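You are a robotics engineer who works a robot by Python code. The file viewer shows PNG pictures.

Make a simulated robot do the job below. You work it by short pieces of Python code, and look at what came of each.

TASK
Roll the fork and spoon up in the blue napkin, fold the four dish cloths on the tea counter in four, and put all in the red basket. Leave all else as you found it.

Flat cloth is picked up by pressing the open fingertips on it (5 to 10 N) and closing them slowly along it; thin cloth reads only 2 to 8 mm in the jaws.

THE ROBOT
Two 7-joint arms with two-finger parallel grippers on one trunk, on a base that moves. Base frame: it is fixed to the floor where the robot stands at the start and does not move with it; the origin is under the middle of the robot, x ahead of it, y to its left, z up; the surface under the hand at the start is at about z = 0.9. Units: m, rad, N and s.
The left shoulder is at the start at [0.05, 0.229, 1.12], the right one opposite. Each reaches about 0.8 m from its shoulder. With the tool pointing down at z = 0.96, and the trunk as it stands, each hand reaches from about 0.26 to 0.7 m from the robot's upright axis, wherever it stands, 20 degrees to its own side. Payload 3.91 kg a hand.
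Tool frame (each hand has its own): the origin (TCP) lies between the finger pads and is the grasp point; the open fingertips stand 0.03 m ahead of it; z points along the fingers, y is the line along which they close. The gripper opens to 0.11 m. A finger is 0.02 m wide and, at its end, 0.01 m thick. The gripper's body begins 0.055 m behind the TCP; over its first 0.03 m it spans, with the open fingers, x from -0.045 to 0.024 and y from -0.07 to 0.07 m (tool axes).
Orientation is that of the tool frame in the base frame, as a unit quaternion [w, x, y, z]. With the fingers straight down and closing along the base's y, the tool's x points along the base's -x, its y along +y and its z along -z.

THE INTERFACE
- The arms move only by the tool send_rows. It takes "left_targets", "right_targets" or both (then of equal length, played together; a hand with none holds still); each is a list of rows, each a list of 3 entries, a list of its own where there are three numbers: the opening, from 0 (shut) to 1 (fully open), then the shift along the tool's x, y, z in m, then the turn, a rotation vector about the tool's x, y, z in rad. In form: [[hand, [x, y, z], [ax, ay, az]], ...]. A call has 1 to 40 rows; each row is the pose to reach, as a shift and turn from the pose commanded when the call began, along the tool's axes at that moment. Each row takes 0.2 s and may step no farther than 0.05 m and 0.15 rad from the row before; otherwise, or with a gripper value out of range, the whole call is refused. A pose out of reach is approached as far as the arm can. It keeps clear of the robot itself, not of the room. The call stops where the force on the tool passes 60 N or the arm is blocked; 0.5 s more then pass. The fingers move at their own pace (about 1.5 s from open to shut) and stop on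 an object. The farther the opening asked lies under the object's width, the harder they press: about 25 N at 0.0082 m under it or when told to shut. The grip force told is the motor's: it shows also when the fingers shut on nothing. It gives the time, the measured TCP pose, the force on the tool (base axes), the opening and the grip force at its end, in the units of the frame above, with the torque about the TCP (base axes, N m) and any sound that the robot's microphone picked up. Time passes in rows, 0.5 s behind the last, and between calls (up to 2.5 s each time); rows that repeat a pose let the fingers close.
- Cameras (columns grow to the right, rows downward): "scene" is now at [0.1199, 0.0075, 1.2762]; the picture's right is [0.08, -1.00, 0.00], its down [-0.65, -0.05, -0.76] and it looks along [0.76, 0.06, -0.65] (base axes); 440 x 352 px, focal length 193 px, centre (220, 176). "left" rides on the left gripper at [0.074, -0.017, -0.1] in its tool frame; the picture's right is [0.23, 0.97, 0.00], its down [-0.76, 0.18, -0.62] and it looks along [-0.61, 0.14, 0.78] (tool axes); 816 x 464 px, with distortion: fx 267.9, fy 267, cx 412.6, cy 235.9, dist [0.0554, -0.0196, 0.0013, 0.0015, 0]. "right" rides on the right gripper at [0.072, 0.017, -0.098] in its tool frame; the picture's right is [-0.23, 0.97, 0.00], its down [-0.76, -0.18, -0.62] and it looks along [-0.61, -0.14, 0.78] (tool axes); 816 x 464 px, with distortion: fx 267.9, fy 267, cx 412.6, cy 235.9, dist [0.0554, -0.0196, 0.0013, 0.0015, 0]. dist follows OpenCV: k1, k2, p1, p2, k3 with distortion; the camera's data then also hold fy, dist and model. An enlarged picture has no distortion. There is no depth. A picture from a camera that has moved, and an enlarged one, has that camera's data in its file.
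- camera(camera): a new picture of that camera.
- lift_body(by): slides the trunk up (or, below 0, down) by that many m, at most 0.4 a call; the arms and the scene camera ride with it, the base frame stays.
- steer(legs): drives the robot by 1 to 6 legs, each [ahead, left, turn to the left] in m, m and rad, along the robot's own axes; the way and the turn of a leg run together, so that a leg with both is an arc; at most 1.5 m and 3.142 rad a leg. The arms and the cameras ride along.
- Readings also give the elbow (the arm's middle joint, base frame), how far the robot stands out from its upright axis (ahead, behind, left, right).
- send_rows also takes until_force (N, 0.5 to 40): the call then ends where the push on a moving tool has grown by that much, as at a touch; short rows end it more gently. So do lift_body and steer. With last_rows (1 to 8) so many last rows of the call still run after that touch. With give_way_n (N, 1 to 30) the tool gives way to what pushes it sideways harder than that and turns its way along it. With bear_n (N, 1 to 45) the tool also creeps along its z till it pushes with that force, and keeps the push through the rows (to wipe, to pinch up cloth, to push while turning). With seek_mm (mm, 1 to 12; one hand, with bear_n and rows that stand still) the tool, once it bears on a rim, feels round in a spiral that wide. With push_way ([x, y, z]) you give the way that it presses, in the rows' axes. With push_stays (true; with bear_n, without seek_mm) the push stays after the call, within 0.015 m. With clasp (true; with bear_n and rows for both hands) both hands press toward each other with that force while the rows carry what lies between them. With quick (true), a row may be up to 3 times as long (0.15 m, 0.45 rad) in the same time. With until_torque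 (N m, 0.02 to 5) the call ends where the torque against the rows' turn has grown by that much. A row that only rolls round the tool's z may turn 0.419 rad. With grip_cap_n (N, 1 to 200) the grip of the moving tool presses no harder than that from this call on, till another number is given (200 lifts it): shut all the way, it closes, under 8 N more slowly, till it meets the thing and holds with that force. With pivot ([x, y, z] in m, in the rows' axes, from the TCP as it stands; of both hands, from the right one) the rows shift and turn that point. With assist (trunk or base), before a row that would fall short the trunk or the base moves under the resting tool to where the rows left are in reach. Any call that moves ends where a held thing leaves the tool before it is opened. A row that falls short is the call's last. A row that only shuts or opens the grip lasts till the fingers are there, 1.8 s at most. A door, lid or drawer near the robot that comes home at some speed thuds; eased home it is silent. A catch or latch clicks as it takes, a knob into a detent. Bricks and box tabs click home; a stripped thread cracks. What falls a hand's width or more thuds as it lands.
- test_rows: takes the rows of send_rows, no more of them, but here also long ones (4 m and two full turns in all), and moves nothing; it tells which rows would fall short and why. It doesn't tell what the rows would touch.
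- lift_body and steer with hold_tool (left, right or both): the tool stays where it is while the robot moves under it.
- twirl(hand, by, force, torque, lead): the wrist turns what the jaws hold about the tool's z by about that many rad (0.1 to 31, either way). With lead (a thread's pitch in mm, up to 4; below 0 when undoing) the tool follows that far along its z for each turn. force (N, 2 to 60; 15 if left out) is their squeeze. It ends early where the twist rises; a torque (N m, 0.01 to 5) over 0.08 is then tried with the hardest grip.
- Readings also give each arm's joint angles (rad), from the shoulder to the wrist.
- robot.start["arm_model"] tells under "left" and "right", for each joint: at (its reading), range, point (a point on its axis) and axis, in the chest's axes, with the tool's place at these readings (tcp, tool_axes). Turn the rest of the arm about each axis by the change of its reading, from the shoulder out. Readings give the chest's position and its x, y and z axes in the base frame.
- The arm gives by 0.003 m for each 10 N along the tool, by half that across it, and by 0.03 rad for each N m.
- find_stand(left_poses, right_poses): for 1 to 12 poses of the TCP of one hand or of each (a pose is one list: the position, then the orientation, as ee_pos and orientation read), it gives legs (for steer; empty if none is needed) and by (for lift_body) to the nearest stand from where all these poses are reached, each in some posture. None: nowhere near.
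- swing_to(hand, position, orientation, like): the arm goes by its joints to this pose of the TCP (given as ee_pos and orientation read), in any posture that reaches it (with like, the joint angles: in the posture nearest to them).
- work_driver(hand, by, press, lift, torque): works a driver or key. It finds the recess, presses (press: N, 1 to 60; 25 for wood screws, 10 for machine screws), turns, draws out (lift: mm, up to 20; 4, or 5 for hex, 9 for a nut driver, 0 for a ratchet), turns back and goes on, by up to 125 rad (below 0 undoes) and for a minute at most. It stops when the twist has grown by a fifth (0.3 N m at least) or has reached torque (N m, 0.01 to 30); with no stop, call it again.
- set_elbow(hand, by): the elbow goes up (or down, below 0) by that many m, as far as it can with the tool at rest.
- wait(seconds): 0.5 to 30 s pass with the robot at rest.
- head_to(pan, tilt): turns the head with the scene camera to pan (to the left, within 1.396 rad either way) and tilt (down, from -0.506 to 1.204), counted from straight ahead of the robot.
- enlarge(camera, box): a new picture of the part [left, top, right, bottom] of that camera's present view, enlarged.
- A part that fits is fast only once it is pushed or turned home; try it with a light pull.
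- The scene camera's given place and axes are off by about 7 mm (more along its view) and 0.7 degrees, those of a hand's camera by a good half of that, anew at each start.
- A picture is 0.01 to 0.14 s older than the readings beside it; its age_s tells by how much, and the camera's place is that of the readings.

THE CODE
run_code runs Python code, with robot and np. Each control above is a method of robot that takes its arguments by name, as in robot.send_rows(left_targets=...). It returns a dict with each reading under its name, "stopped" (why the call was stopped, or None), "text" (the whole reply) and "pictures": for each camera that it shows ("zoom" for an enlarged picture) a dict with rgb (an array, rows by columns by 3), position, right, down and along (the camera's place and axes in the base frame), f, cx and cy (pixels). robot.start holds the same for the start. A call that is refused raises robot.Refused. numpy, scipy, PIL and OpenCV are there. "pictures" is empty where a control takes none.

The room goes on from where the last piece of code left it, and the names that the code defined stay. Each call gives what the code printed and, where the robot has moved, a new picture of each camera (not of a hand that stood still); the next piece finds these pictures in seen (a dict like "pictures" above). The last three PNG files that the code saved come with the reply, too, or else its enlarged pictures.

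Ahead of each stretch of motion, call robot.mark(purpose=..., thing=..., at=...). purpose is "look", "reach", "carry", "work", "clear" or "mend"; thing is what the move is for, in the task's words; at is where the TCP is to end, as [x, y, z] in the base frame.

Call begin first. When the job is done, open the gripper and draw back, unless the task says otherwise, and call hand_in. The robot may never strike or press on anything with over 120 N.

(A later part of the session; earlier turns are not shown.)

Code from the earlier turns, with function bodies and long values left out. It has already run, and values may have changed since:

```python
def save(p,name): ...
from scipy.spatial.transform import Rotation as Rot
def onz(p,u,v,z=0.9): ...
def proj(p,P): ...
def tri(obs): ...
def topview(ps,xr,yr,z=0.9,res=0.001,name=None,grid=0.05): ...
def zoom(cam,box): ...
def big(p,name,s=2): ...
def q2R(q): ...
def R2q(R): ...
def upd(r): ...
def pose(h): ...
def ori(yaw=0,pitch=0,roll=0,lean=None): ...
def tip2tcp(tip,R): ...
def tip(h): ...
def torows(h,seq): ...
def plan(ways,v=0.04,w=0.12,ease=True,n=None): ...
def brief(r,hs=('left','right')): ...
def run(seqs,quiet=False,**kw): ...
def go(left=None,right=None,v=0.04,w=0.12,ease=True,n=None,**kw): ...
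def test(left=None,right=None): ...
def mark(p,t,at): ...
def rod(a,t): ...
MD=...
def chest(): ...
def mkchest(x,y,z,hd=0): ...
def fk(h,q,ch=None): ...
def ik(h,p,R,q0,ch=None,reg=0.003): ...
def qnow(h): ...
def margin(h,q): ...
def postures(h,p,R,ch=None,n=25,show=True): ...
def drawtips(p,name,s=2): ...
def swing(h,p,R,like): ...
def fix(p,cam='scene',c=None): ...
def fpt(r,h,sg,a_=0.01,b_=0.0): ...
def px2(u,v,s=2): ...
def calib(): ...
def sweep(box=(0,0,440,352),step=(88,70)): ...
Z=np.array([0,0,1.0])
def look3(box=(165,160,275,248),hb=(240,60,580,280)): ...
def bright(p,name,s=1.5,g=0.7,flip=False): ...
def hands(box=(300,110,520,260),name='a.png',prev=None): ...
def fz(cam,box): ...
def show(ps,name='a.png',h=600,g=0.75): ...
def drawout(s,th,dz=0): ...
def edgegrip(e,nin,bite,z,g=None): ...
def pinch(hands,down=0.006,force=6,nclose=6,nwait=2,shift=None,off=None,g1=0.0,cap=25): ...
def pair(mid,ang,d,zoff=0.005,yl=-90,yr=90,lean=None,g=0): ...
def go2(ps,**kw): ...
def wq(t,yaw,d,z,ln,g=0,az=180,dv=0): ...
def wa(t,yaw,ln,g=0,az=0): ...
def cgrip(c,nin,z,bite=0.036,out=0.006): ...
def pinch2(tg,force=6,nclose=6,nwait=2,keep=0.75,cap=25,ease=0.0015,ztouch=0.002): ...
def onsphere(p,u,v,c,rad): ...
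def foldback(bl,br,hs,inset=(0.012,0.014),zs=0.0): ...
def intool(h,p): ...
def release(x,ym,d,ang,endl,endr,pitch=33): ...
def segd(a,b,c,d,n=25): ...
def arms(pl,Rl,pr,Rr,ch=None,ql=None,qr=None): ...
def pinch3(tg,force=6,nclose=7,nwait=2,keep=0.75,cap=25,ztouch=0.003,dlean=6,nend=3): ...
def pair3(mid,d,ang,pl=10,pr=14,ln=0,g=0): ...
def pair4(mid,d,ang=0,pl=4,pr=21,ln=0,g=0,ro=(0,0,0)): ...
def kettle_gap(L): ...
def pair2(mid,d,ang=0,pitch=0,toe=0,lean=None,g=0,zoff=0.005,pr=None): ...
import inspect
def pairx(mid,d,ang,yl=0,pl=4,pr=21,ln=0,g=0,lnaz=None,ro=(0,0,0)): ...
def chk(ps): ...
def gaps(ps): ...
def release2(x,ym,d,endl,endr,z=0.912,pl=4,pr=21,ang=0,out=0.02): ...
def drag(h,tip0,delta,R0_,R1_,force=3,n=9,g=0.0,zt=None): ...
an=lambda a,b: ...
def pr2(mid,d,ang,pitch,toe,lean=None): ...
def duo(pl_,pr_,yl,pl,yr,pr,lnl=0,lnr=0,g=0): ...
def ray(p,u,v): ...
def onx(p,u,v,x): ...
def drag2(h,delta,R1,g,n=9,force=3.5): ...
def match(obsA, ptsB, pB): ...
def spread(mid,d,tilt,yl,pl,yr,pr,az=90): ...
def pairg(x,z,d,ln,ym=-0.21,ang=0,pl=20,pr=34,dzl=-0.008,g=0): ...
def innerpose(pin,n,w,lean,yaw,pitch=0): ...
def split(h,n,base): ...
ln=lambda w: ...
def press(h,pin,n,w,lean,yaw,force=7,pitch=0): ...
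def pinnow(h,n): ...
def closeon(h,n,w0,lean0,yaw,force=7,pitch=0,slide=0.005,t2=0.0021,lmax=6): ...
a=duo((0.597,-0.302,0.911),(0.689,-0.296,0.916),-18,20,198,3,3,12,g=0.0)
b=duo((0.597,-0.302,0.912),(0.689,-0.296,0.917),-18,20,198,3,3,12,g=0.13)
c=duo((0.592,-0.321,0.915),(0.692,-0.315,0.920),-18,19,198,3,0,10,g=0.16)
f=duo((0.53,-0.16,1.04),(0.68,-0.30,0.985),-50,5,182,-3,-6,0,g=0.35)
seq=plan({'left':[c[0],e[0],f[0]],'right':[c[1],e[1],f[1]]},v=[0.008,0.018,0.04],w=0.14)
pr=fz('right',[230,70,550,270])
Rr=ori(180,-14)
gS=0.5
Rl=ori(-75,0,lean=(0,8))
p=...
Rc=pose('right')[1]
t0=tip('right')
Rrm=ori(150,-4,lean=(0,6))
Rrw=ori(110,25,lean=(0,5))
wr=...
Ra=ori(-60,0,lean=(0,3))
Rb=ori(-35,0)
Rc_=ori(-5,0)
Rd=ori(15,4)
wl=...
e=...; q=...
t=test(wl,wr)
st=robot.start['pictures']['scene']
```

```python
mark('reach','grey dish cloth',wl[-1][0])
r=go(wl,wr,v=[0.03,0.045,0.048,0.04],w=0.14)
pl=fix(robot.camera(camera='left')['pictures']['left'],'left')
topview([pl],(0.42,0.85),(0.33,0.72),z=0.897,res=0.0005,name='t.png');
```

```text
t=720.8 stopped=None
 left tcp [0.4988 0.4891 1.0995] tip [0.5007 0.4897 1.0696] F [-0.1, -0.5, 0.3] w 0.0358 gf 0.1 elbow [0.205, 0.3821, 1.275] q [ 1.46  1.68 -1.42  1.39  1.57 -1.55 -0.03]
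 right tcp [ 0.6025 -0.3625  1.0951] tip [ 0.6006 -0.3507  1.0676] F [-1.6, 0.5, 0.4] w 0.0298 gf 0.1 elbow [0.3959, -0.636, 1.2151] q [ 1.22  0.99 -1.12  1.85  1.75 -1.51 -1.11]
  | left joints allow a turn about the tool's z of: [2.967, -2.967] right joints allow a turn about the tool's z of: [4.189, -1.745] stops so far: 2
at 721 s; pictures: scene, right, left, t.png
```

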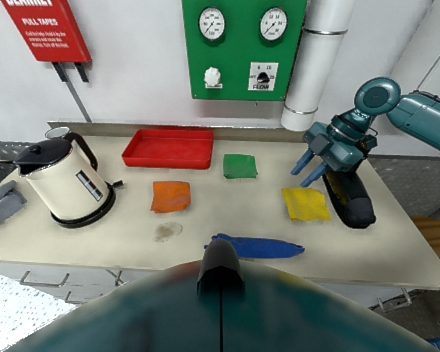

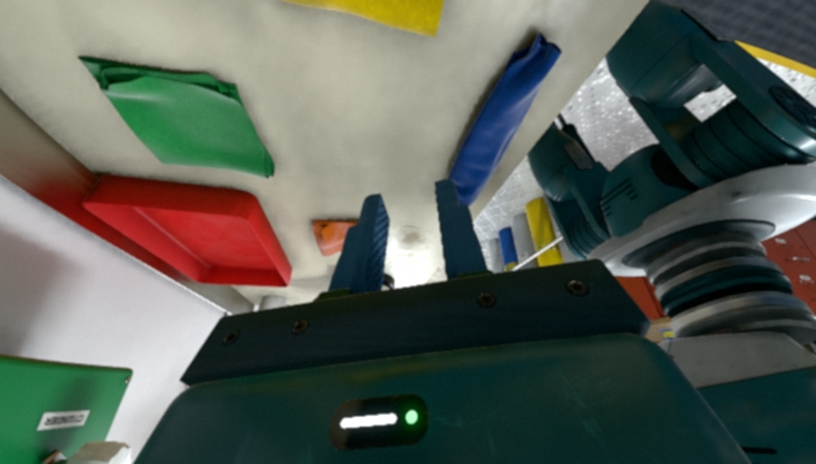

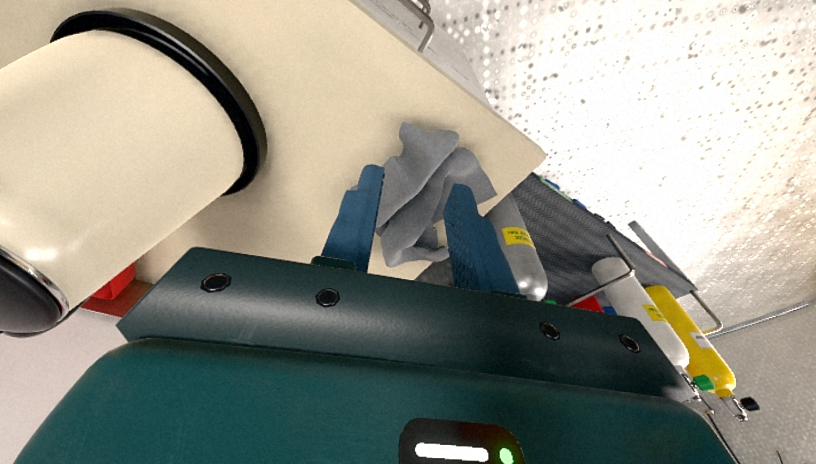

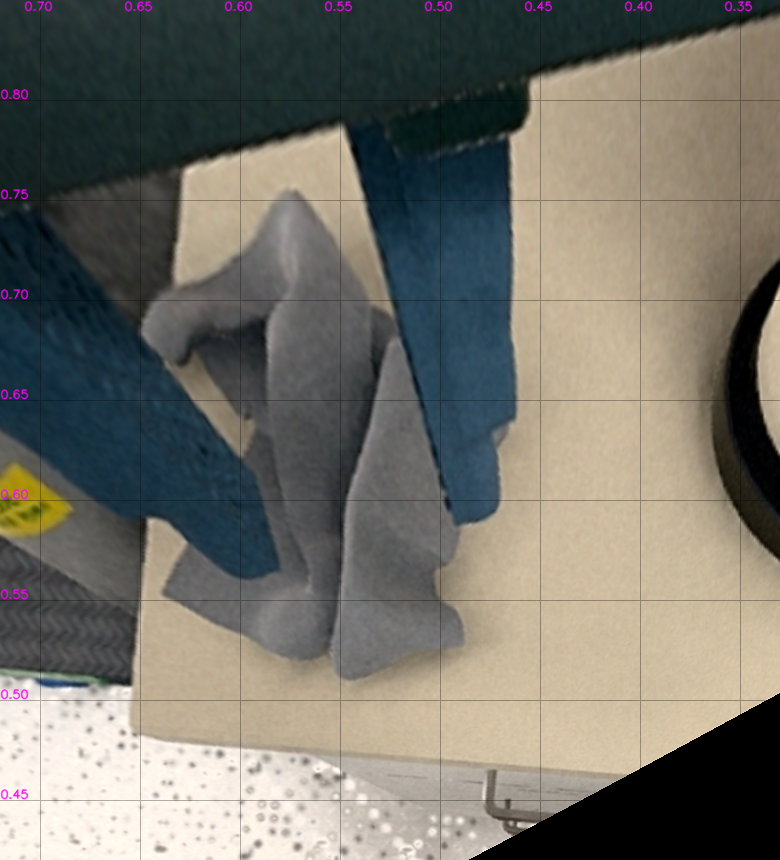

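```python
pl=fz('left',[330,105,530,275]); p=fz('scene',[0,172,73,230]); B=show([pl,p],'b.png',h=620,g=0.65)
```

```text
at 721 s; pictures: b.png
```

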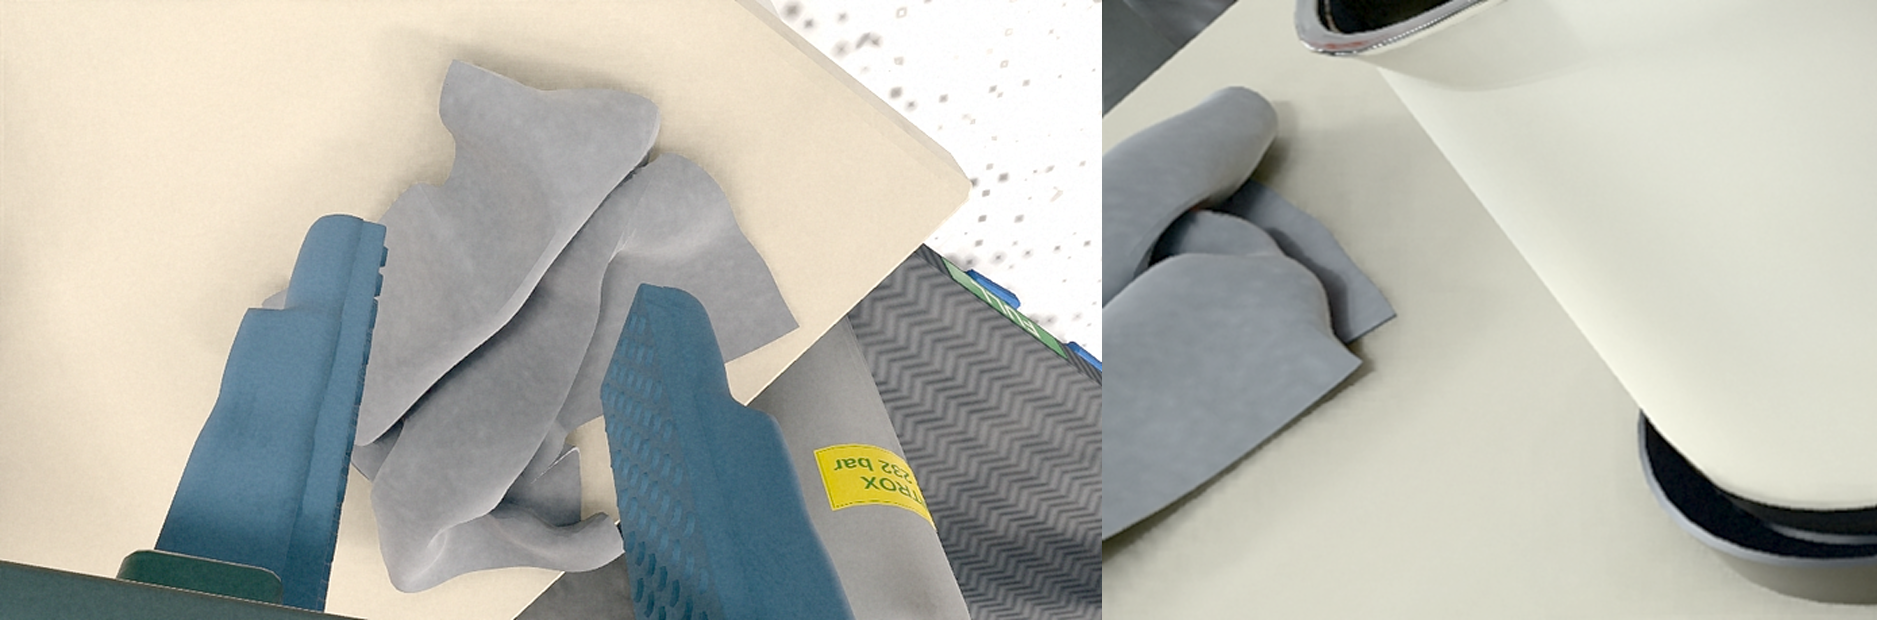

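```python
for uvl in [(455,59),(420,183),(263,302),(445,183)]:
    for uvs in [(1361,361),(1396,316)]:
        X,e=tri([B(*uvl),B(*uvs)]); print(uvl,uvs,np.round(X,4),round(e[0],4))
print(onz(*B(1396,316),0.895),onz(*B(1361,361),0.91),onz(*B(799,327),0.895))
print('counter',onz(*B(970,190),0.893),onz(*B(740,5),0.893),onz(*B(515,617),0.893))
print('spout',onx(*B(1305,40),0.55))
```

```text
(455, 59) (1361, 361) [0.5835 0.4761 0.8912] 0.0535
(455, 59) (1396, 316) [0.5886 0.472  0.8965] 0.0608
(420, 183) (1361, 361) [0.6195 0.4974 0.8666] 0.0339
(420, 183) (1396, 316) [0.6267 0.4951 0.8684] 0.0415
(263, 302) (1361, 361) [0.6351 0.4666 0.9   ] 0.0011
(263, 302) (1396, 316) [0.6458 0.4669 0.8966] 0.0079
(445, 183) (1361, 361) [0.621  0.5057 0.8601] 0.0367
(445, 183) (1396, 316) [0.6279 0.5031 0.8626] 0.0444
[0.65664371 0.47422595 0.895     ] [0.6296312  0.45530011 0.91      ] [0.5542328  0.64227429 0.895     ]
counter [0.48650827 0.65740166 0.893     ] [0.4761886  0.55551795 0.893     ] [0.75096122 0.63331626 0.893     ]
spout [0.55       0.2472255  1.13293218]
at 721 s; pictures: none, as the robot has not moved
```

```python
K3=np.array([0.635,0.467,0.90]); tL,gL,nL=cgrip(K3,108,0.895,bite=0.026,out=0.009); RL=ori(18,7,lean=(108,2))
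wl=[(tip2tcp((0.58,0.485,1.0),RL),RL,gL),(tip2tcp(tL+0.04*Z,RL),RL,gL)]
q=None
for w_ in wl+[(tip2tcp(tL,RL),RL,gL)]:
    q,e,_=ik('left',w_[0],w_[1],qnow('left') if q is None else q,None); L=fk('left',q,None)[2]; print(np.round(L[3],3),np.round(L[5],3),round(kettle_gap(L),3),round(e,4),np.round(q,2))
t=test(left=wl+[(tip2tcp(tL,RL),RL,gL)])
if 'every row' in t['text']:
    r=go(left=wl,v=[0.035,0.025])
    pl=fz('left',[300,110,540,280]); p=fz('scene',[0,172,73,230]); B=show([pl,p],'b.png',h=620,g=0.65)
```

```text
[0.274 0.377 1.26 ] [0.557 0.469 1.218] 0.158 0.0 [ 1.35  1.45 -1.5   1.21  1.55 -1.31  0.07]
[0.338 0.355 1.231] [0.609 0.46  1.153] 0.115 0.0 [ 1.25  1.22 -1.52  0.93  1.59 -1.18  0.03]
[0.349 0.348 1.215] [0.609 0.46  1.113] 0.113 0.0 [ 1.16  1.16 -1.52  0.85  1.64 -1.1  -0.01]
every row is in reach
t=722.8 stopped=None
 left tcp [0.6294 0.4729 0.9652] tip [0.6327 0.4749 0.9355] F [0.1, -0.2, 0.2] w 0.0358 gf 0.1 elbow [0.337, 0.3559, 1.2309] q [ 1.24  1.22 -1.5   0.94  1.59 -1.18  0.03]
  | left joints allow a turn about the tool's z of: [2.967, -2.967] stops so far: 2
at 723 s; pictures: scene, left, b.png
```

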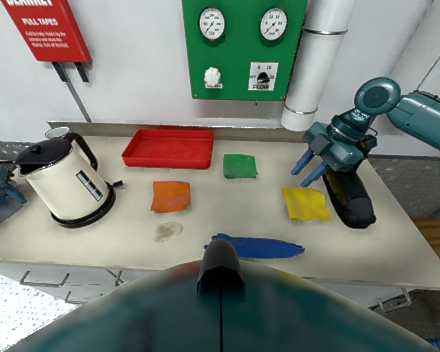

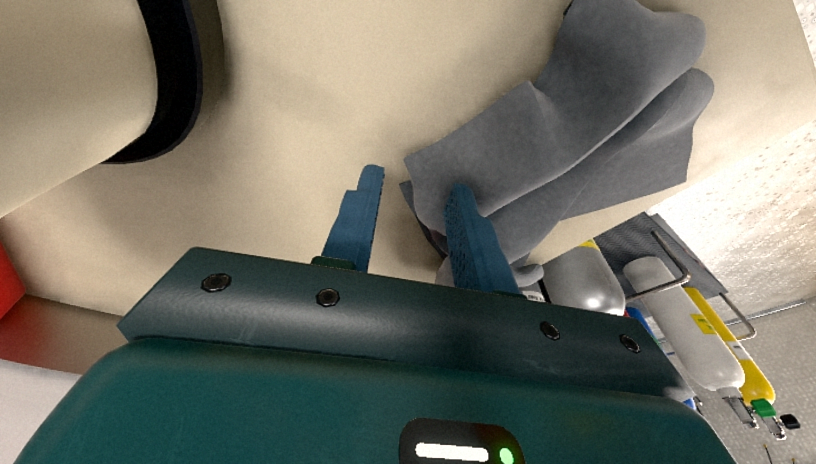

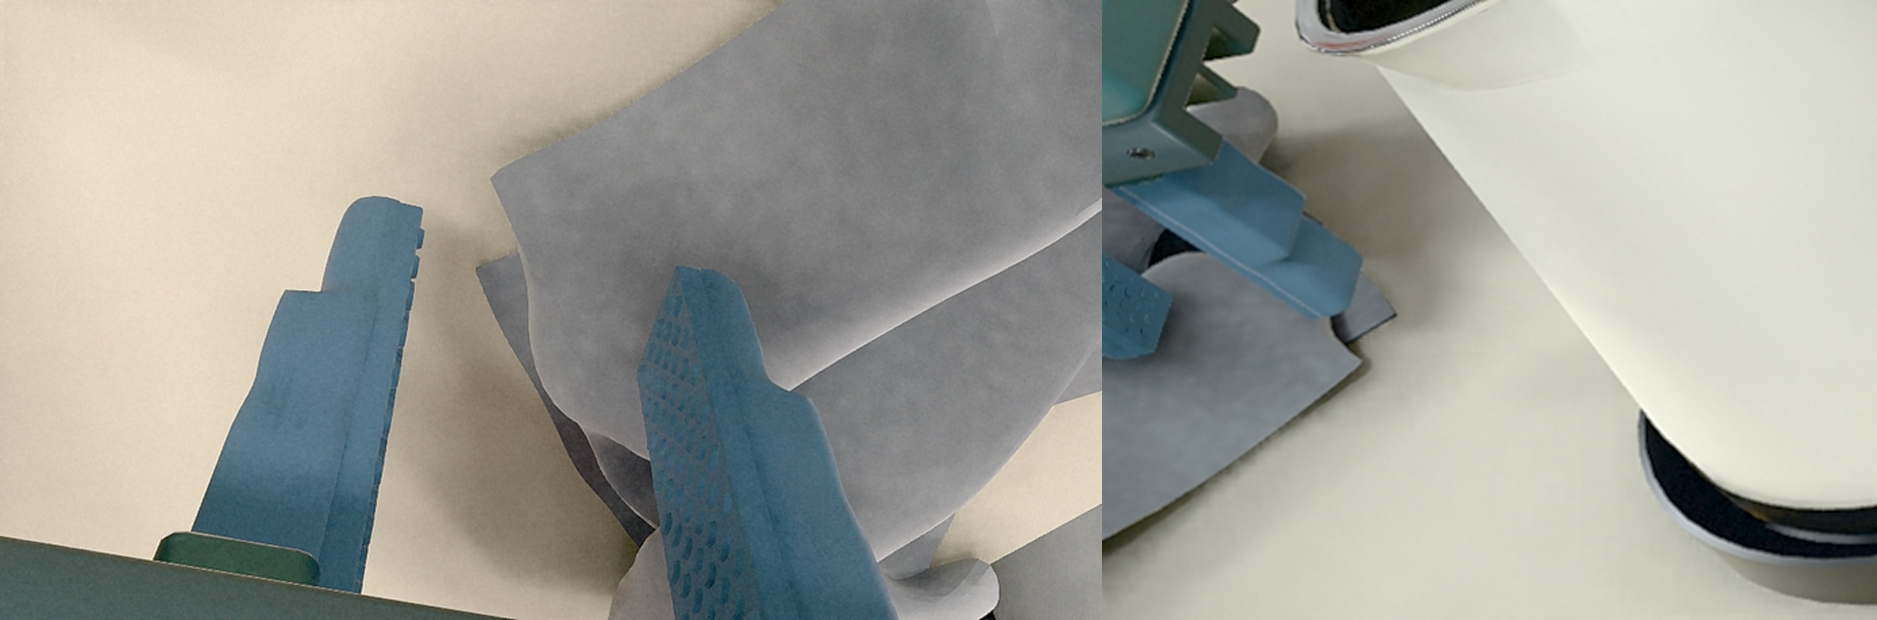

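```python
K3,e=tri([B(491,177),B(1361,361)]); K4,e2=tri([B(476,268),B(1396,316)]); print(K3,e,K4,e2, onz(*B(476,268),0.896))
print(an(K3,onz(*B(780,2),0.905)),an(K3,onz(*B(528,270),K3[2]+0.005)), an(K4,onz(*B(520,253),K4[2])),an(K4,onz(*B(560,450),K4[2])))
```

```text
[0.63741081 0.46921246 0.89844679] [np.float64(3.914296620648921e-07), np.float64(3.9142966214322877e-07)] [0.65958156 0.47846862 0.89172942] [np.float64(0.0005943015162378321), np.float64(0.0005943015162380608)] [0.65754009 0.47717954 0.896     ]
157.8 52.9 140.1 49.6
at 723 s; pictures: none, as the robot has not moved
```

```python
tL,gL,nL=cgrip(K3,116,0.894,bite=0.027,out=0.008); RL=ori(26,4,lean=(116,2))
t=test(left=[(tip2tcp(tL+0.013*Z,RL),RL,gL),(tip2tcp(tL+nL*0.012,RL),RL,0)])
if 'every row' in t['text']:
    r=go(left=[(tip2tcp(tL+0.014*Z,RL),RL,gL)],v=0.012,quiet=True)
    pl0=fz('left',[300,110,520,260])
    r=pinch3({'left':(tL,RL,nL)},nclose=6,keep=0.5,dlean=2,ztouch=0.002)
    pl=fz('left',[300,110,520,260]); B=show([pl0,pl],'b.png',h=520,g=0.65)
```

```text
every row is in reach
t=726.6 stopped=None
 left tcp [0.6285 0.4825 0.9265] tip [0.6295 0.4852 0.8966] F [-0.4, -1.1, 6.7] w 0.0025 gf 24.8 elbow [0.3681, 0.337, 1.2091] q [ 1.17  1.09 -1.5   0.71  1.59 -1.18  0.08]
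  | left joints allow a turn about the tool's z of: [2.967, -2.793] stops so far: 2
at 727 s; pictures: scene, left, b.png
```

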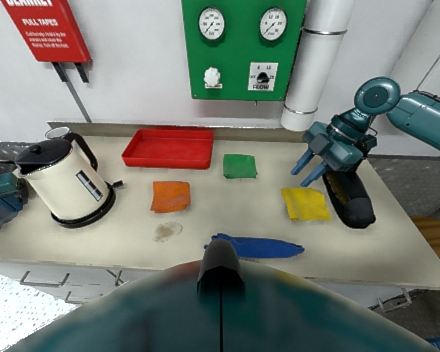

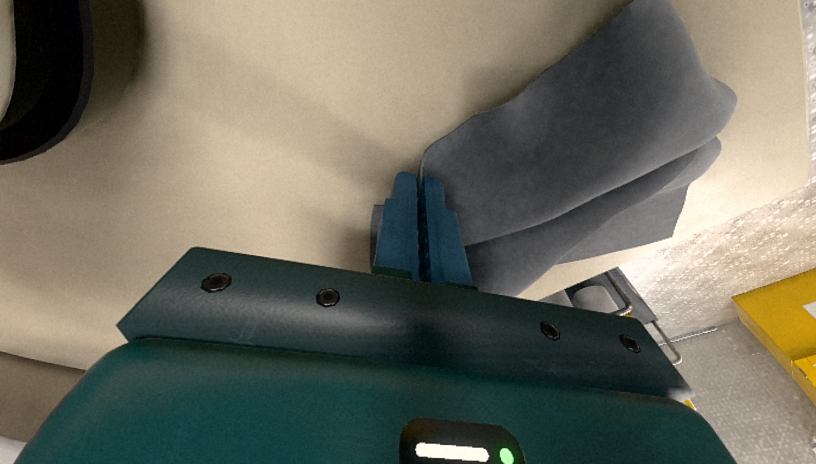

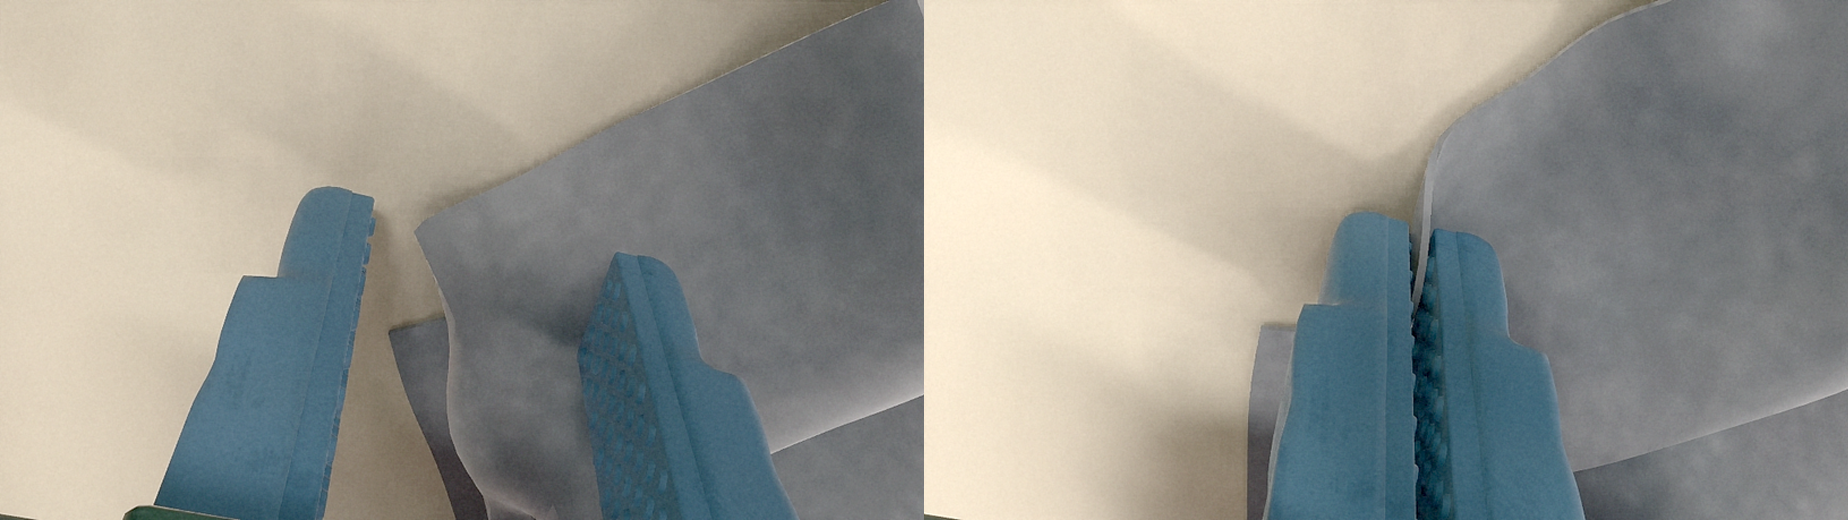

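```python
t0=tip('left'); R1=ori(24,4); R2=ori(10,2); R3=ori(-10,0)
wl=[(tip2tcp(t0+[-0.005,0.004,0.025],R1),R1,0),(tip2tcp((0.585,0.505,1.03),R1),R1,0),(tip2tcp((0.535,0.495,1.17),R2),R2,0),(tip2tcp((0.485,0.44,1.275),R3),R3,0)]
q=None
for w_ in wl:
    q,e,_=ik('left',w_[0],w_[1],qnow('left') if q is None else q,None); L=fk('left',q,None)[2]; print(np.round(L[3],3),np.round(L[5],3),round(kettle_gap(L),3),round(e,4),np.round(q,2))
t=test(left=wl)
if 'every row' in t['text']:
    mark('carry','grey dish cloth',wl[-1][0])
    r=go(left=wl,v=[0.015,0.035,0.035,0.03])
    pl=fz('left',[250,0,570,220]); B=show([pl],'b.png',h=600,g=0.7)
```

```text
[0.356 0.344 1.22 ] [0.611 0.483 1.141] 0.135 0.0 [ 1.2   1.14 -1.47  0.73  1.65 -1.23 -0.01]
[0.3   0.37  1.259] [0.571 0.499 1.249] 0.189 0.0 [ 1.38  1.37 -1.39  0.99  1.54 -1.47  0.04]
[0.273 0.376 1.282] [0.528 0.494 1.39 ] 0.285 0.0 [ 1.66  1.45 -1.24  1.12  1.4  -1.92 -0.19]
[0.212 0.349 1.407] [0.485 0.44  1.495] 0.358 0.0 [ 0.19  2.02 -0.03  1.31  1.97 -1.84 -0.43]
every row is in reach
t=733.1 stopped=None
 left tcp [0.486  0.4398 1.3033] tip [0.4858 0.4398 1.2733] F [0.0, 0.0, -0.2] w 0.0024 gf 25.4 elbow [0.496, 0.1619, 1.3791] q [ 1.92  0.24  1.17  1.31 -1.85 -1.94 -1.85]
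  | left joints allow a turn about the tool's z of: [1.222, -4.887] stops so far: 2
at 733 s; pictures: scene, left, b.png
```

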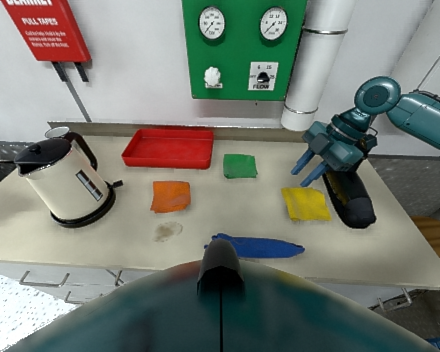

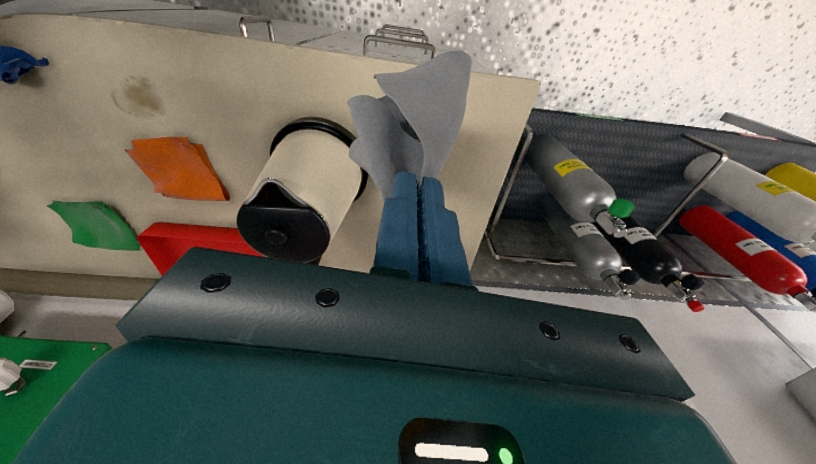

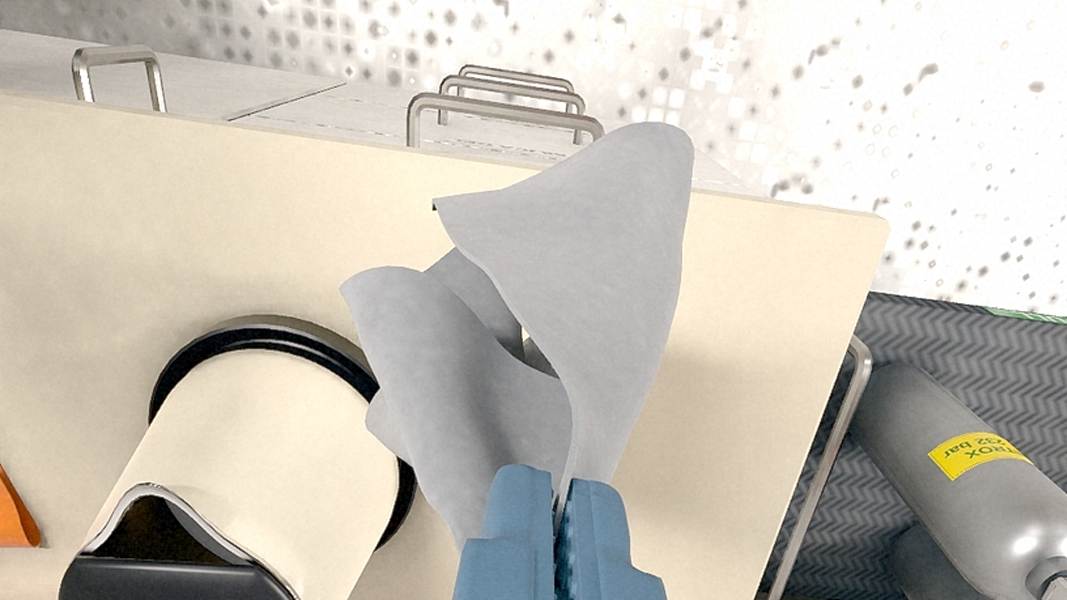

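```python
print([ (j['range']) for j in robot.start['arm_model']['left']['joints']] if 'joints' in robot.start['arm_model']['left'] else robot.start['arm_model']['left'])
Ra=ori(-25,0,lean=(40,12)); Rb=ori(-50,0,lean=(0,15)); Rc_=ori(-80,12,lean=(0,5))
wl=[(tip2tcp((0.465,0.30,1.28),Ra),Ra,0),(tip2tcp((0.50,0.12,1.28),Rb),Rb,0),(tip2tcp((0.59,-0.12,1.285),Rc_),Rc_,0)]
t=test(left=wl)
for q0 in (qnow('left'),np.array([1.84,0.7,-1.27,1.66,1.94,-1.83,-0.48])):
    q=q0
    for w_ in wl:
        q,e,_=ik('left',w_[0],w_[1],q,None); L=fk('left',q,None)[2]; print(np.round(L[3],3),np.round(L[5],3),round(e,4),np.round(q,2))
```

```text
{'at': [-0.33283, 2.10591, 0.57282, 2.08968, -1.04039, 1.4755, -2.41554], 'range': [[-1.15192, 2.96706], [-0.40143, 2.56563], [-2.56563, 2.56563], [0.03491, 2.51327], [-2.86234, 2.86234], [-2.00713, 2.00713], [-3.00197, 3.00197]], 'point': [[0.05, 0.1646, 0.0], [0.05, 0.229, 0.0], [0.0655, 0.309, 0.0448], [0.1206, 0.4901, 0.1527], [0.2039, 0.4383, 0.1536], [0.3547, 0.3024, 0.1343], [0.3546, 0.3022, 0.0793]], 'axis': [[0.0, -1.0, 0.0], [0.9451, 0.0, -0.3268], [-0.1666, -0.8602, -0.482], [0.2759, 0.4286, -0.8603], [-0.7394, 0.6666, 0.0949], [0.6694, 0.7429, -0.0032], [0.0021, 0.0025, 1.0]], 'slides': [False, False, False, False, False, False, False], 'tcp': [0.3543, 0.3019, -0.0557], 'tool_axes': [[-1.0, 0.0073, 0.002], [0.0073, 1.0, -0.0025], [-0.0021, -0.0025, -1.0]]}
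left hand would fall short: row 2, 3 (row 2: joint 2, 6 at its end (1 is at the shoulder); short by 0.116 m and 0.297 rad; another posture of the arm reaches the last pose; with assist the robot looks for a place from which the rows are in reach)
[0.507 0.01  1.368] [0.43  0.271 1.495] 0.0 [ 1.87 -0.26  1.04  1.98 -1.91 -1.9  -2.28]
[ 0.486 -0.027  1.393] [0.425 0.252 1.487] 0.1187 [ 1.98 -0.38  1.16  2.05 -1.93 -1.99 -2.64]
[ 0.431 -0.034  1.471] [ 0.715 -0.037  1.568] 0.1392 [ 2.39 -0.38  2.55  0.67 -2.21 -1.92 -1.38]
[0.245 0.375 1.33 ] [0.473 0.255 1.484] 0.0509 [ 2.95  1.41 -2.31  1.93  1.77 -1.99  0.02]
[0.269 0.348 1.403] [0.443 0.12  1.493] 0.0 [ 2.86  1.15 -2.16  2.17  2.09 -1.68  0.06]
[0.419 0.188 1.476] [ 0.563 -0.075  1.499] 0.0 [ 2.39  0.45 -1.88  1.67  2.28 -1.36 -0.28]
at 736 s; pictures: scene
```

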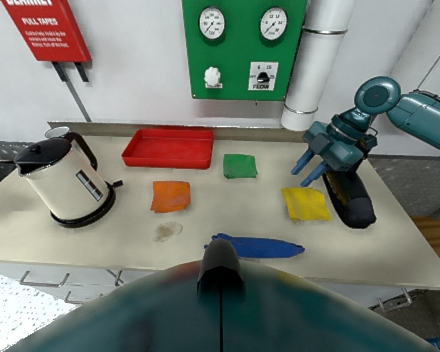

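```python
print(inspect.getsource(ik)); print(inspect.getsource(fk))
q0=qnow('left')
for name,(P,R) in dict(mid=(wl[0][0],wl[0][1]),end=(wl[2][0],wl[2][1])).items():
    q1,e,_=ik('left',P,R,np.array([1.8,1.3,-1.2,1.8,1.9,-1.8,0.0]) if name=='mid' else np.array([1.9,0.55,-1.3,1.7,2.0,-1.7,-0.2]),None); print(name,np.round(q1,2),e)
    for s_ in np.linspace(0,1,7):
        p_,R_,L=fk('left',q0*(1-s_)+q1*s_,None)[:3]; print('  ',np.round(p_,3),np.round(R_.apply([0,0,1]),2),np.round(L[3],3))
```

```text
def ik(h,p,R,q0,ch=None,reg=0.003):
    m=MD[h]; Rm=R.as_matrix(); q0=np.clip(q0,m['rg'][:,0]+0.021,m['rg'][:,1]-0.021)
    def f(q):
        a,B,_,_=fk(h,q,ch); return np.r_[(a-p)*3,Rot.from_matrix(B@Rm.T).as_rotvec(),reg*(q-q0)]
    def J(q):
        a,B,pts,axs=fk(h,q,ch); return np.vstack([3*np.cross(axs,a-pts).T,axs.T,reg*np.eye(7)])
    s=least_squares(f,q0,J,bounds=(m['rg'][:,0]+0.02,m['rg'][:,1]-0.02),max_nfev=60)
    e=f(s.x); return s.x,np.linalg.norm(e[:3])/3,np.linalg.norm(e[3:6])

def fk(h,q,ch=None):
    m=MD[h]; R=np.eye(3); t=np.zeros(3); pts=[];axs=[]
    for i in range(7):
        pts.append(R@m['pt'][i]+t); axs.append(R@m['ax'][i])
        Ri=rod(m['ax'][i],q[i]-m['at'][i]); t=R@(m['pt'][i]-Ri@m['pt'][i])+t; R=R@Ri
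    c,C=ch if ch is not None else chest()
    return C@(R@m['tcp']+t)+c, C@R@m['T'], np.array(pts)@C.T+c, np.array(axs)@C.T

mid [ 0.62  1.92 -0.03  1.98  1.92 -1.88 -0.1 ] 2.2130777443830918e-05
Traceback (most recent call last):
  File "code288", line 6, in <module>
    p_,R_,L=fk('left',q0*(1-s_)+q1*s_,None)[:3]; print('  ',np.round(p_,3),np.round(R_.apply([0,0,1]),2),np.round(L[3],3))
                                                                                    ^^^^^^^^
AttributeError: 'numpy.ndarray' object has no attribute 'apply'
at 736 s; pictures: none, as the robot has not moved
```

```python
def trace(h,q,sign,steps=60,ds=0.12):
    p0,R0m,_,_=fk(h,q); out=[]; prev=None
    for k in range(steps):
        a,Bm,pts,axs=fk(h,q); J=np.vstack([np.cross(axs,a-pts).T,axs.T]); nv=np.linalg.svd(J)[2][-1]
        if prev is None: nv*=sign*np.sign(nv[2])
        elif nv@prev<0: nv=-nv
        prev=nv; q=q+ds*nv
        for it in range(3):
            a,Bm,pts,axs=fk(h,q); J=np.vstack([np.cross(axs,a-pts).T,axs.T]); e=np.r_[p0-a,Rot.from_matrix(R0m@Bm.T).as_rotvec()]; q=q+np.linalg.pinv(J)@e
        rg=MD[h]['rg']; m=np.min(np.r_[q-rg[:,0],rg[:,1]-q]); out.append((q.copy(),fk(h,q)[2][3],m))
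    return out
for q,el,m in trace('left',qnow('left'),-1,steps=70)[::3]: print(np.round(q,2),np.round(el,3),round(m,2))
```

```text
[ 1.87  0.26  1.11  1.31 -1.78 -2.   -1.87] [0.498 0.168 1.364] 0.01
[ 1.72  0.34  0.94  1.31 -1.58 -2.17 -1.89] [0.5   0.191 1.324] -0.16
[ 1.59  0.45  0.78  1.31 -1.36 -2.33 -1.87] [0.492 0.218 1.29 ] -0.32
[ 1.49  0.56  0.63  1.31 -1.11 -2.47 -1.79] [0.476 0.246 1.264] -0.46
[ 1.4   0.66  0.52  1.31 -0.85 -2.58 -1.67] [0.457 0.27  1.247] -0.57
[ 1.34  0.76  0.42  1.31 -0.57 -2.65 -1.51] [0.437 0.29  1.237] -0.64
[ 1.29  0.84  0.33  1.31 -0.29 -2.69 -1.33] [0.419 0.306 1.232] -0.68
[ 1.26  0.92  0.25  1.31 -0.01 -2.7  -1.13] [0.401 0.321 1.231] -0.69
[ 1.23  1.    0.17  1.31  0.27 -2.69 -0.94] [0.382 0.333 1.232] -0.68
[ 1.21  1.08  0.07  1.31  0.54 -2.65 -0.76] [0.361 0.346 1.237] -0.65
[ 1.21  1.18 -0.07  1.31  0.81 -2.59 -0.6 ] [0.337 0.358 1.246] -0.58
[ 1.26  1.29 -0.26  1.31  1.05 -2.5  -0.48] [0.312 0.368 1.26 ] -0.49
[ 1.4   1.37 -0.51  1.31  1.21 -2.42 -0.42] [0.292 0.373 1.274] -0.41
[ 1.6   1.42 -0.78  1.31  1.31 -2.36 -0.39] [0.28  0.375 1.285] -0.35
[ 1.82  1.44 -1.05  1.31  1.37 -2.32 -0.38] [0.272 0.376 1.293] -0.31
[ 2.05  1.45 -1.32  1.31  1.41 -2.29 -0.37] [0.266 0.377 1.299] -0.28
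[ 2.28  1.46 -1.59  1.31  1.45 -2.26 -0.37] [0.261 0.377 1.305] -0.25
[ 2.52  1.45 -1.86  1.31  1.49 -2.23 -0.36] [0.256 0.377 1.312] -0.23
[ 2.75  1.44 -2.13  1.31  1.53 -2.2  -0.36] [0.251 0.376 1.319] -0.19
[ 2.97  1.41 -2.41  1.31  1.59 -2.16 -0.36] [0.244 0.375 1.329] -0.15
[ 3.16  1.36 -2.68  1.31  1.67 -2.09 -0.37] [0.235 0.372 1.344] -0.2
[ 3.29  1.26 -2.95  1.31  1.8  -1.98 -0.39] [0.224 0.365 1.371] -0.38
[ 3.32  1.11 -3.18  1.31  1.98 -1.84 -0.44] [0.214 0.349 1.408] -0.61
[ 3.28  0.95 -3.36  1.31  2.17 -1.69 -0.52] [0.213 0.326 1.448] -0.79
at 736 s; pictures: none, as the robot has not moved
```

```python
for q,el,m in trace('left',qnow('left'),+1,steps=130)[::4]: print(np.round(q,2),np.round(el,3),round(m,2))
```

```text
[ 1.97  0.22  1.23  1.31 -1.91 -1.89 -1.83] [0.491 0.156 1.392] 0.12
[ 2.19  0.17  1.48  1.31 -2.18 -1.69 -1.73] [0.464 0.144 1.446] 0.32
[ 2.4   0.18  1.73  1.31 -2.45 -1.53 -1.58] [0.424 0.146 1.49 ] 0.41
[ 2.61  0.23  1.96  1.31 -2.74 -1.42 -1.4 ] [0.377 0.161 1.521] 0.12
[ 2.79  0.33  2.18  1.31 -3.04 -1.37 -1.19] [0.329 0.188 1.535] -0.18
[ 2.96  0.47  2.39  1.31 -3.35 -1.38 -0.98] [0.283 0.223 1.533] -0.49
[ 3.1   0.63  2.59  1.31 -3.66 -1.45 -0.78] [0.245 0.263 1.512] -0.79
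[ 3.23  0.83  2.8   1.31 -3.95 -1.59 -0.6 ] [0.22  0.304 1.475] -1.09
[ 3.31  1.04  3.02  1.31 -4.22 -1.77 -0.47] [0.212 0.34  1.425] -1.36
[ 3.3   1.24  3.31  1.31 -4.47 -1.97 -0.39] [0.222 0.364 1.374] -1.6
[ 3.12  1.37  3.66  1.31 -4.63 -2.11 -0.36] [0.238 0.373 1.34 ] -1.77
[ 2.85  1.43  4.03  1.31 -4.73 -2.18 -0.36] [0.248 0.376 1.323] -1.87
[ 2.54  1.45  4.39  1.31 -4.79 -2.23 -0.36] [0.256 0.377 1.312] -1.93
[ 2.23  1.46  4.75  1.31 -4.84 -2.27 -0.37] [0.263 0.377 1.304] -2.19
[ 1.92  1.45  5.11  1.31 -4.9  -2.31 -0.38] [0.27  0.377 1.296] -2.55
[ 1.62  1.42  5.47  1.31 -4.97 -2.36 -0.39] [0.279 0.376 1.286] -2.91
[ 1.36  1.35  5.84  1.31 -5.1  -2.43 -0.43] [0.296 0.372 1.271] -3.27
[ 1.22  1.23  6.14  1.31 -5.36 -2.55 -0.54] [0.326 0.362 1.252] -3.58
[ 1.21  1.09  6.34  1.31 -5.71 -2.65 -0.74] [0.358 0.347 1.238] -3.77
[ 1.24  0.98  6.47  1.31 -6.08 -2.69 -0.99] [0.386 0.331 1.232] -3.9
[ 1.28  0.87  6.58  1.31 -6.46 -2.69 -1.24] [0.411 0.313 1.231] -4.01
[ 1.34  0.76  6.69  1.31 -6.83 -2.65 -1.49] [0.435 0.292 1.236] -4.12
[ 1.42  0.64  6.82  1.31 -7.19 -2.55 -1.7 ] [0.461 0.265 1.25 ] -4.33
[ 1.54  0.5   7.    1.31 -7.54 -2.39 -1.84] [0.486 0.23  1.277] -4.68
[ 1.71  0.35  7.2   1.31 -7.84 -2.18 -1.89] [0.5   0.194 1.321] -4.98
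[ 1.9   0.24  7.44  1.31 -8.11 -1.96 -1.86] [0.496 0.164 1.374] -5.25
[ 2.12  0.18  7.68  1.31 -8.37 -1.75 -1.77] [0.475 0.146 1.429] -5.51
[ 2.33  0.17  7.93  1.31 -8.64 -1.58 -1.63] [0.438 0.143 1.477] -5.78
[ 2.54  0.21  8.17  1.31 -8.93 -1.45 -1.46] [0.393 0.155 1.513] -6.06
[ 2.73  0.3   8.4   1.31 -9.23 -1.38 -1.26] [0.344 0.178 1.533] -6.36
[ 2.9   0.42  8.61  1.31 -9.53 -1.37 -1.05] [0.297 0.211 1.536] -6.67
[ 3.06  0.58  8.81  1.31 -9.84 -1.42 -0.84] [0.257 0.25  1.521] -6.98
[  3.19   0.76   9.01   1.31 -10.14  -1.54  -0.66] [0.227 0.291 1.489] -7.28
at 736 s; pictures: none, as the robot has not moved
```

```python
q0=qnow('left')
cands=dict(a=((0.48,0.30,1.27),ori(-25,0,lean=(40,28)),[1.7,1.2,-1.2,1.9,1.7,-1.8,0.0]),
           b=((0.52,0.10,1.27),ori(-50,0,lean=(0,22)),[1.7,1.0,-1.2,2.0,1.8,-1.8,0.0]),
           c=((0.59,-0.12,1.27),ori(-80,15,lean=(0,8)),[1.9,0.55,-1.3,1.7,2.0,-1.7,-0.2]))
for name,(tp,R,g) in cands.items():
    q1,e,_=ik('left',tip2tcp(tp,R),R,np.array(g),None); print(name,np.round(q1,2),round(e,4))
    for s_ in np.linspace(0,1,7):
        p_,R_,L,_=fk('left',q0*(1-s_)+q1*s_,None); print('  ',np.round(p_+R_[:,2]*0.03,3),np.round(R_[:,2],2),'closing az',round(np.degrees(np.arctan2(R_[1,1],R_[0,1]))),np.round(L[3],3),round(kettle_gap(L),3))
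```

```text
a [ 1.22  1.68 -0.46  2.2   1.59 -1.99  0.01] 0.0
   [0.486 0.44  1.273] [-0.01  0.   -1.  ] closing az 80 [0.495 0.162 1.378] 0.286
   [0.444 0.528 1.311] [ 0.31  0.32 -0.9 ] closing az 110 [0.477 0.228 1.343] 0.25
   [0.398 0.573 1.411] [ 0.43  0.68 -0.59] closing az 132 [0.441 0.284 1.312] 0.243
   [0.4   0.54  1.516] [ 0.52  0.82 -0.24] closing az 139 [0.391 0.329 1.288] 0.267
   [0.465 0.451 1.538] [ 0.69  0.71 -0.14] closing az 128 [0.331 0.361 1.277] 0.315
   [0.523 0.365 1.434] [ 0.73  0.52 -0.45] closing az 92 [0.266 0.378 1.279] 0.372
   [0.48 0.3  1.27] [ 0.36  0.3  -0.88] closing az 68 [0.2   0.38  1.295] 0.338
b [ 1.89  1.14 -1.08  2.24  1.83 -1.92  0.27] 0.0
   [0.486 0.44  1.273] [-0.01  0.   -1.  ] closing az 80 [0.495 0.162 1.378] 0.286
   [0.471 0.508 1.383] [ 0.42  0.41 -0.81] closing az 110 [0.479 0.202 1.378] 0.282
   [0.449 0.502 1.542] [ 0.62  0.71 -0.32] closing az 131 [0.46  0.237 1.374] 0.283
   [0.47  0.392 1.657] [0.77 0.63 0.11] closing az 133 [0.438 0.269 1.367] 0.288
   [0.544 0.238 1.636] [0.95 0.31 0.09] closing az 113 [0.413 0.298 1.356] 0.295
   [0.591 0.132 1.471] [ 0.91  0.06 -0.41] closing az 64 [0.385 0.324 1.341] 0.306
   [0.52 0.1  1.27] [ 0.37 -0.   -0.93] closing az 42 [0.353 0.346 1.324] 0.321
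c [ 1.93  0.52 -1.32  1.78  1.86 -1.61 -0.06] 0.0
   [0.486 0.44  1.273] [-0.01  0.   -1.  ] closing az 80 [0.495 0.162 1.378] 0.286
   [0.525 0.484 1.417] [ 0.43  0.46 -0.78] closing az 100 [0.49  0.171 1.384] 0.29
   [0.563 0.428 1.596] [ 0.73  0.63 -0.27] closing az 117 [0.485 0.178 1.388] 0.294
   [0.614 0.254 1.702] [0.93 0.37 0.1 ] closing az 119 [0.483 0.184 1.389] 0.294
   [0.665 0.043 1.652] [ 1.   -0.09 -0.02] closing az 82 [0.481 0.19  1.386] 0.291
   [ 0.669 -0.094  1.468] [ 0.78 -0.33 -0.54] closing az 18 [0.48  0.198 1.381] 0.286
   [ 0.59 -0.12  1.27] [ 0.18 -0.25 -0.95] closing az 10 [0.478 0.208 1.373] 0.278
at 736 s; pictures: none, as the robot has not moved
```

```python
def tst(ws):
    t=robot.test_rows(left_targets=torows('left',[(tip2tcp(p_,R_),R_,0) for p_,R_ in ws])); return t['text'][:200]
endp=[((0.50,0.12,1.26),ori(-50,0,lean=(0,25))),((0.59,-0.12,1.26),ori(-80,15,lean=(0,8)))]
for tp,az,ln_ in (((0.47,0.62,1.22),70,40),((0.47,0.62,1.22),70,60),((0.45,0.66,1.15),70,60),((0.45,0.50,1.15),65,60),((0.43,0.45,1.05),60,45),((0.45,0.45,1.27),60,80),((0.47,0.66,1.27),70,85)):
    print(tp,az,ln_,tst([(tp,ori(-10,0,lean=(az,ln_))),((0.47,0.36,1.25),ori(-25,0,lean=(45,min(ln_,45))))]+endp))
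```

```text
(0.47, 0.62, 1.22) 70 40 left hand would fall short: row 3, 4 (row 3: joint 2, 6 at its end (1 is at the shoulder); short by 0.119 m and 0.314 rad; another posture of the arm reaches the last pose; with assist the robot looks
(0.47, 0.62, 1.22) 70 60 left hand would fall short: row 3, 4 (row 3: joint 2, 6 at its end (1 is at the shoulder); short by 0.119 m and 0.332 rad; another posture of the arm reaches the last pose; with assist the robot looks
(0.45, 0.66, 1.15) 70 60 left hand would fall short: row 3, 4 (row 3: joint 2, 6 at its end (1 is at the shoulder); short by 0.119 m and 0.332 rad; another posture of the arm reaches the last pose; with assist the robot looks
(0.45, 0.5, 1.15) 65 60 left hand would fall short: row 3, 4 (row 3: joint 2, 6 at its end (1 is at the shoulder); short by 0.119 m and 0.332 rad; another posture of the arm reaches the last pose; with assist the robot looks
(0.43, 0.45, 1.05) 60 45 left hand would fall short: row 3, 4 (row 3: joint 2, 6 at its end (1 is at the shoulder); short by 0.119 m and 0.332 rad; another posture of the arm reaches the last pose; with assist the robot looks
(0.45, 0.45, 1.27) 60 80 left hand would fall short: row 3, 4 (row 3: joint 2, 6 at its end (1 is at the shoulder); short by 0.119 m and 0.332 rad; another posture of the arm reaches the last pose; with assist the robot looks
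(0.47, 0.66, 1.27) 70 85 left hand would fall short: row 3, 4 (row 3: joint 2, 6 at its end (1 is at the shoulder); short by 0.119 m and 0.332 rad; another posture of the arm reaches the last pose; with assist the robot looks
at 738 s; pictures: scene
```

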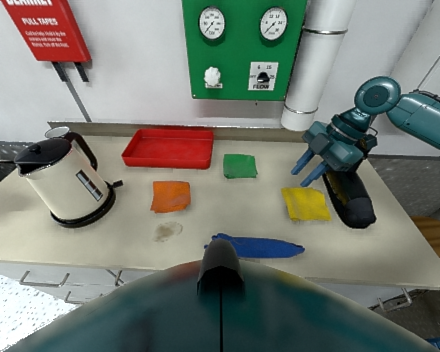

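```python
q0=qnow('left'); p0=pose('left')[0]
def simswing(q0,q1,verbose=True):
    pa=fk('left',q0)[0]; pb=fk('left',q1)[0]; dev=0; zmin=9; sg=9
    for s_ in np.linspace(0,1,13):
        p_,R_,L,_=fk('left',q0*(1-s_)+q1*s_); d_=pb-pa; f_=np.clip((p_-pa)@d_/(d_@d_),0,1); dev=max(dev,np.linalg.norm(p_-pa-f_*d_)); zmin=min(zmin,p_[2]); sg=min(sg,np.linalg.norm(L[3]-[0.545,0.25,1.13]))
        if verbose and int(s_*12+0.5)%2==0: print('  ',np.round(p_+R_[:,2]*0.03,3),np.round(R_[:,2],2),'cl',round(np.degrees(np.arctan2(R_[1,1],R_[0,1]))),np.round(L[3],3))
    return round(dev,3),round(zmin,3),round(sg,3)
for tp,yaw,az,ln_ in (((0.53,0.52,1.29),-10,55,60),((0.54,0.46,1.30),-10,50,65),((0.52,0.44,1.28),-15,50,50)):
    R=ori(yaw,0,lean=(az,ln_))
    for g in ([1.2,1.3,-0.7,1.9,1.0,-1.7,0.0],[1.5,1.3,-1.1,1.9,1.3,-1.5,0.0]):
        q1,e,_=ik('left',tip2tcp(tp,R),R,np.array(g),None); print(tp,ln_,np.round(q1,2),round(e,4),simswing(q0,q1,False))
```

```text
(0.53, 0.52, 1.29) 60 [ 1.29  1.92 -0.94  1.94  0.91 -1.3  -0.11] 0.0 (np.float64(0.338), np.float64(1.303), np.float64(0.223))
(0.53, 0.52, 1.29) 60 [ 1.51  1.87 -1.09  1.94  0.87 -1.37 -0.16] 0.0 (np.float64(0.353), np.float64(1.303), np.float64(0.236))
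(0.54, 0.46, 1.3) 65 [ 1.32  1.93 -0.94  2.14  0.85 -1.33  0.08] 0.0 (np.float64(0.359), np.float64(1.303), np.float64(0.225))
(0.54, 0.46, 1.3) 65 [ 1.55  1.88 -1.1   2.14  0.81 -1.4   0.02] 0.0 (np.float64(0.373), np.float64(1.303), np.float64(0.238))
(0.52, 0.44, 1.28) 50 [ 1.33  1.89 -0.84  2.08  1.12 -1.53 -0.12] 0.0 (np.float64(0.327), np.float64(1.299), np.float64(0.224))
(0.52, 0.44, 1.28) 50 [ 1.56  1.84 -1.01  2.08  1.07 -1.61 -0.16] 0.0 (np.float64(0.34), np.float64(1.299), np.float64(0.238))
at 738 s; pictures: none, as the robot has not moved
```

```python
for tp,az,ln_ in (((0.50,0.58,1.24),62,45),((0.50,0.60,1.26),62,55),((0.47,0.62,1.24),66,50),((0.50,0.55,1.24),60,58),((0.47,0.58,1.22),65,50)):
    R=ori(-10,0,lean=(az,ln_)); q=q0
    for f_ in np.linspace(0.2,1,5):
        Rk=ori(-10,0,lean=(az,ln_*f_)); q,e,_=ik('left',tip2tcp(tip('left')*(1-f_)+np.array(tp)*f_,Rk),Rk,q,None)
    tr=trace('left',q,-1,steps=60); zs=[x[1][2] for x in tr]; i=int(np.argmin(zs)); j=min(i+10,59)
    print(tp,ln_,'start',np.round(fk('left',q)[2][3],3),'bottom',np.round(tr[i][1],3),np.round(tr[i][0],2),'margin',round(min(x[2] for x in tr[:j]),2),'spout',round(min(np.linalg.norm(x[1]-[0.545,0.25,1.13]) for x in tr[:j]),3),'kettle',round(min(kettle_gap(fk('left',x[0])[2]) for x in tr[:j]),3))
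```

```text
(0.5, 0.58, 1.24) 45 start [0.51  0.162 1.326] bottom [0.353 0.317 1.133] [ 0.7   0.87  0.72  1.65 -0.   -1.91 -1.23] margin 0.09 spout 0.094 kettle 0.143
(0.5, 0.6, 1.26) 55 start [0.511 0.164 1.319] bottom [0.349 0.312 1.123] [ 0.65  0.84  0.78  1.69 -0.01 -1.75 -1.26] margin 0.26 spout 0.092 kettle 0.141
(0.47, 0.62, 1.24) 50 start [0.502 0.189 1.321] bottom [0.34  0.319 1.126] [ 0.63  0.88  0.84  1.62 -0.03 -1.78 -1.34] margin 0.23 spout 0.1 kettle 0.149
(0.5, 0.55, 1.24) 58 start [0.525 0.12  1.293] bottom [0.345 0.284 1.081] [ 0.53  0.71  0.84  1.94 -0.01 -1.78 -1.22] margin 0.23 spout 0.092 kettle 0.134
(0.47, 0.58, 1.22) 50 start [0.516 0.157 1.303] bottom [0.342 0.298 1.096] [ 0.56  0.77  0.88  1.81 -0.05 -1.85 -1.32] margin 0.16 spout 0.087 kettle 0.136
at 738 s; pictures: none, as the robot has not moved
```

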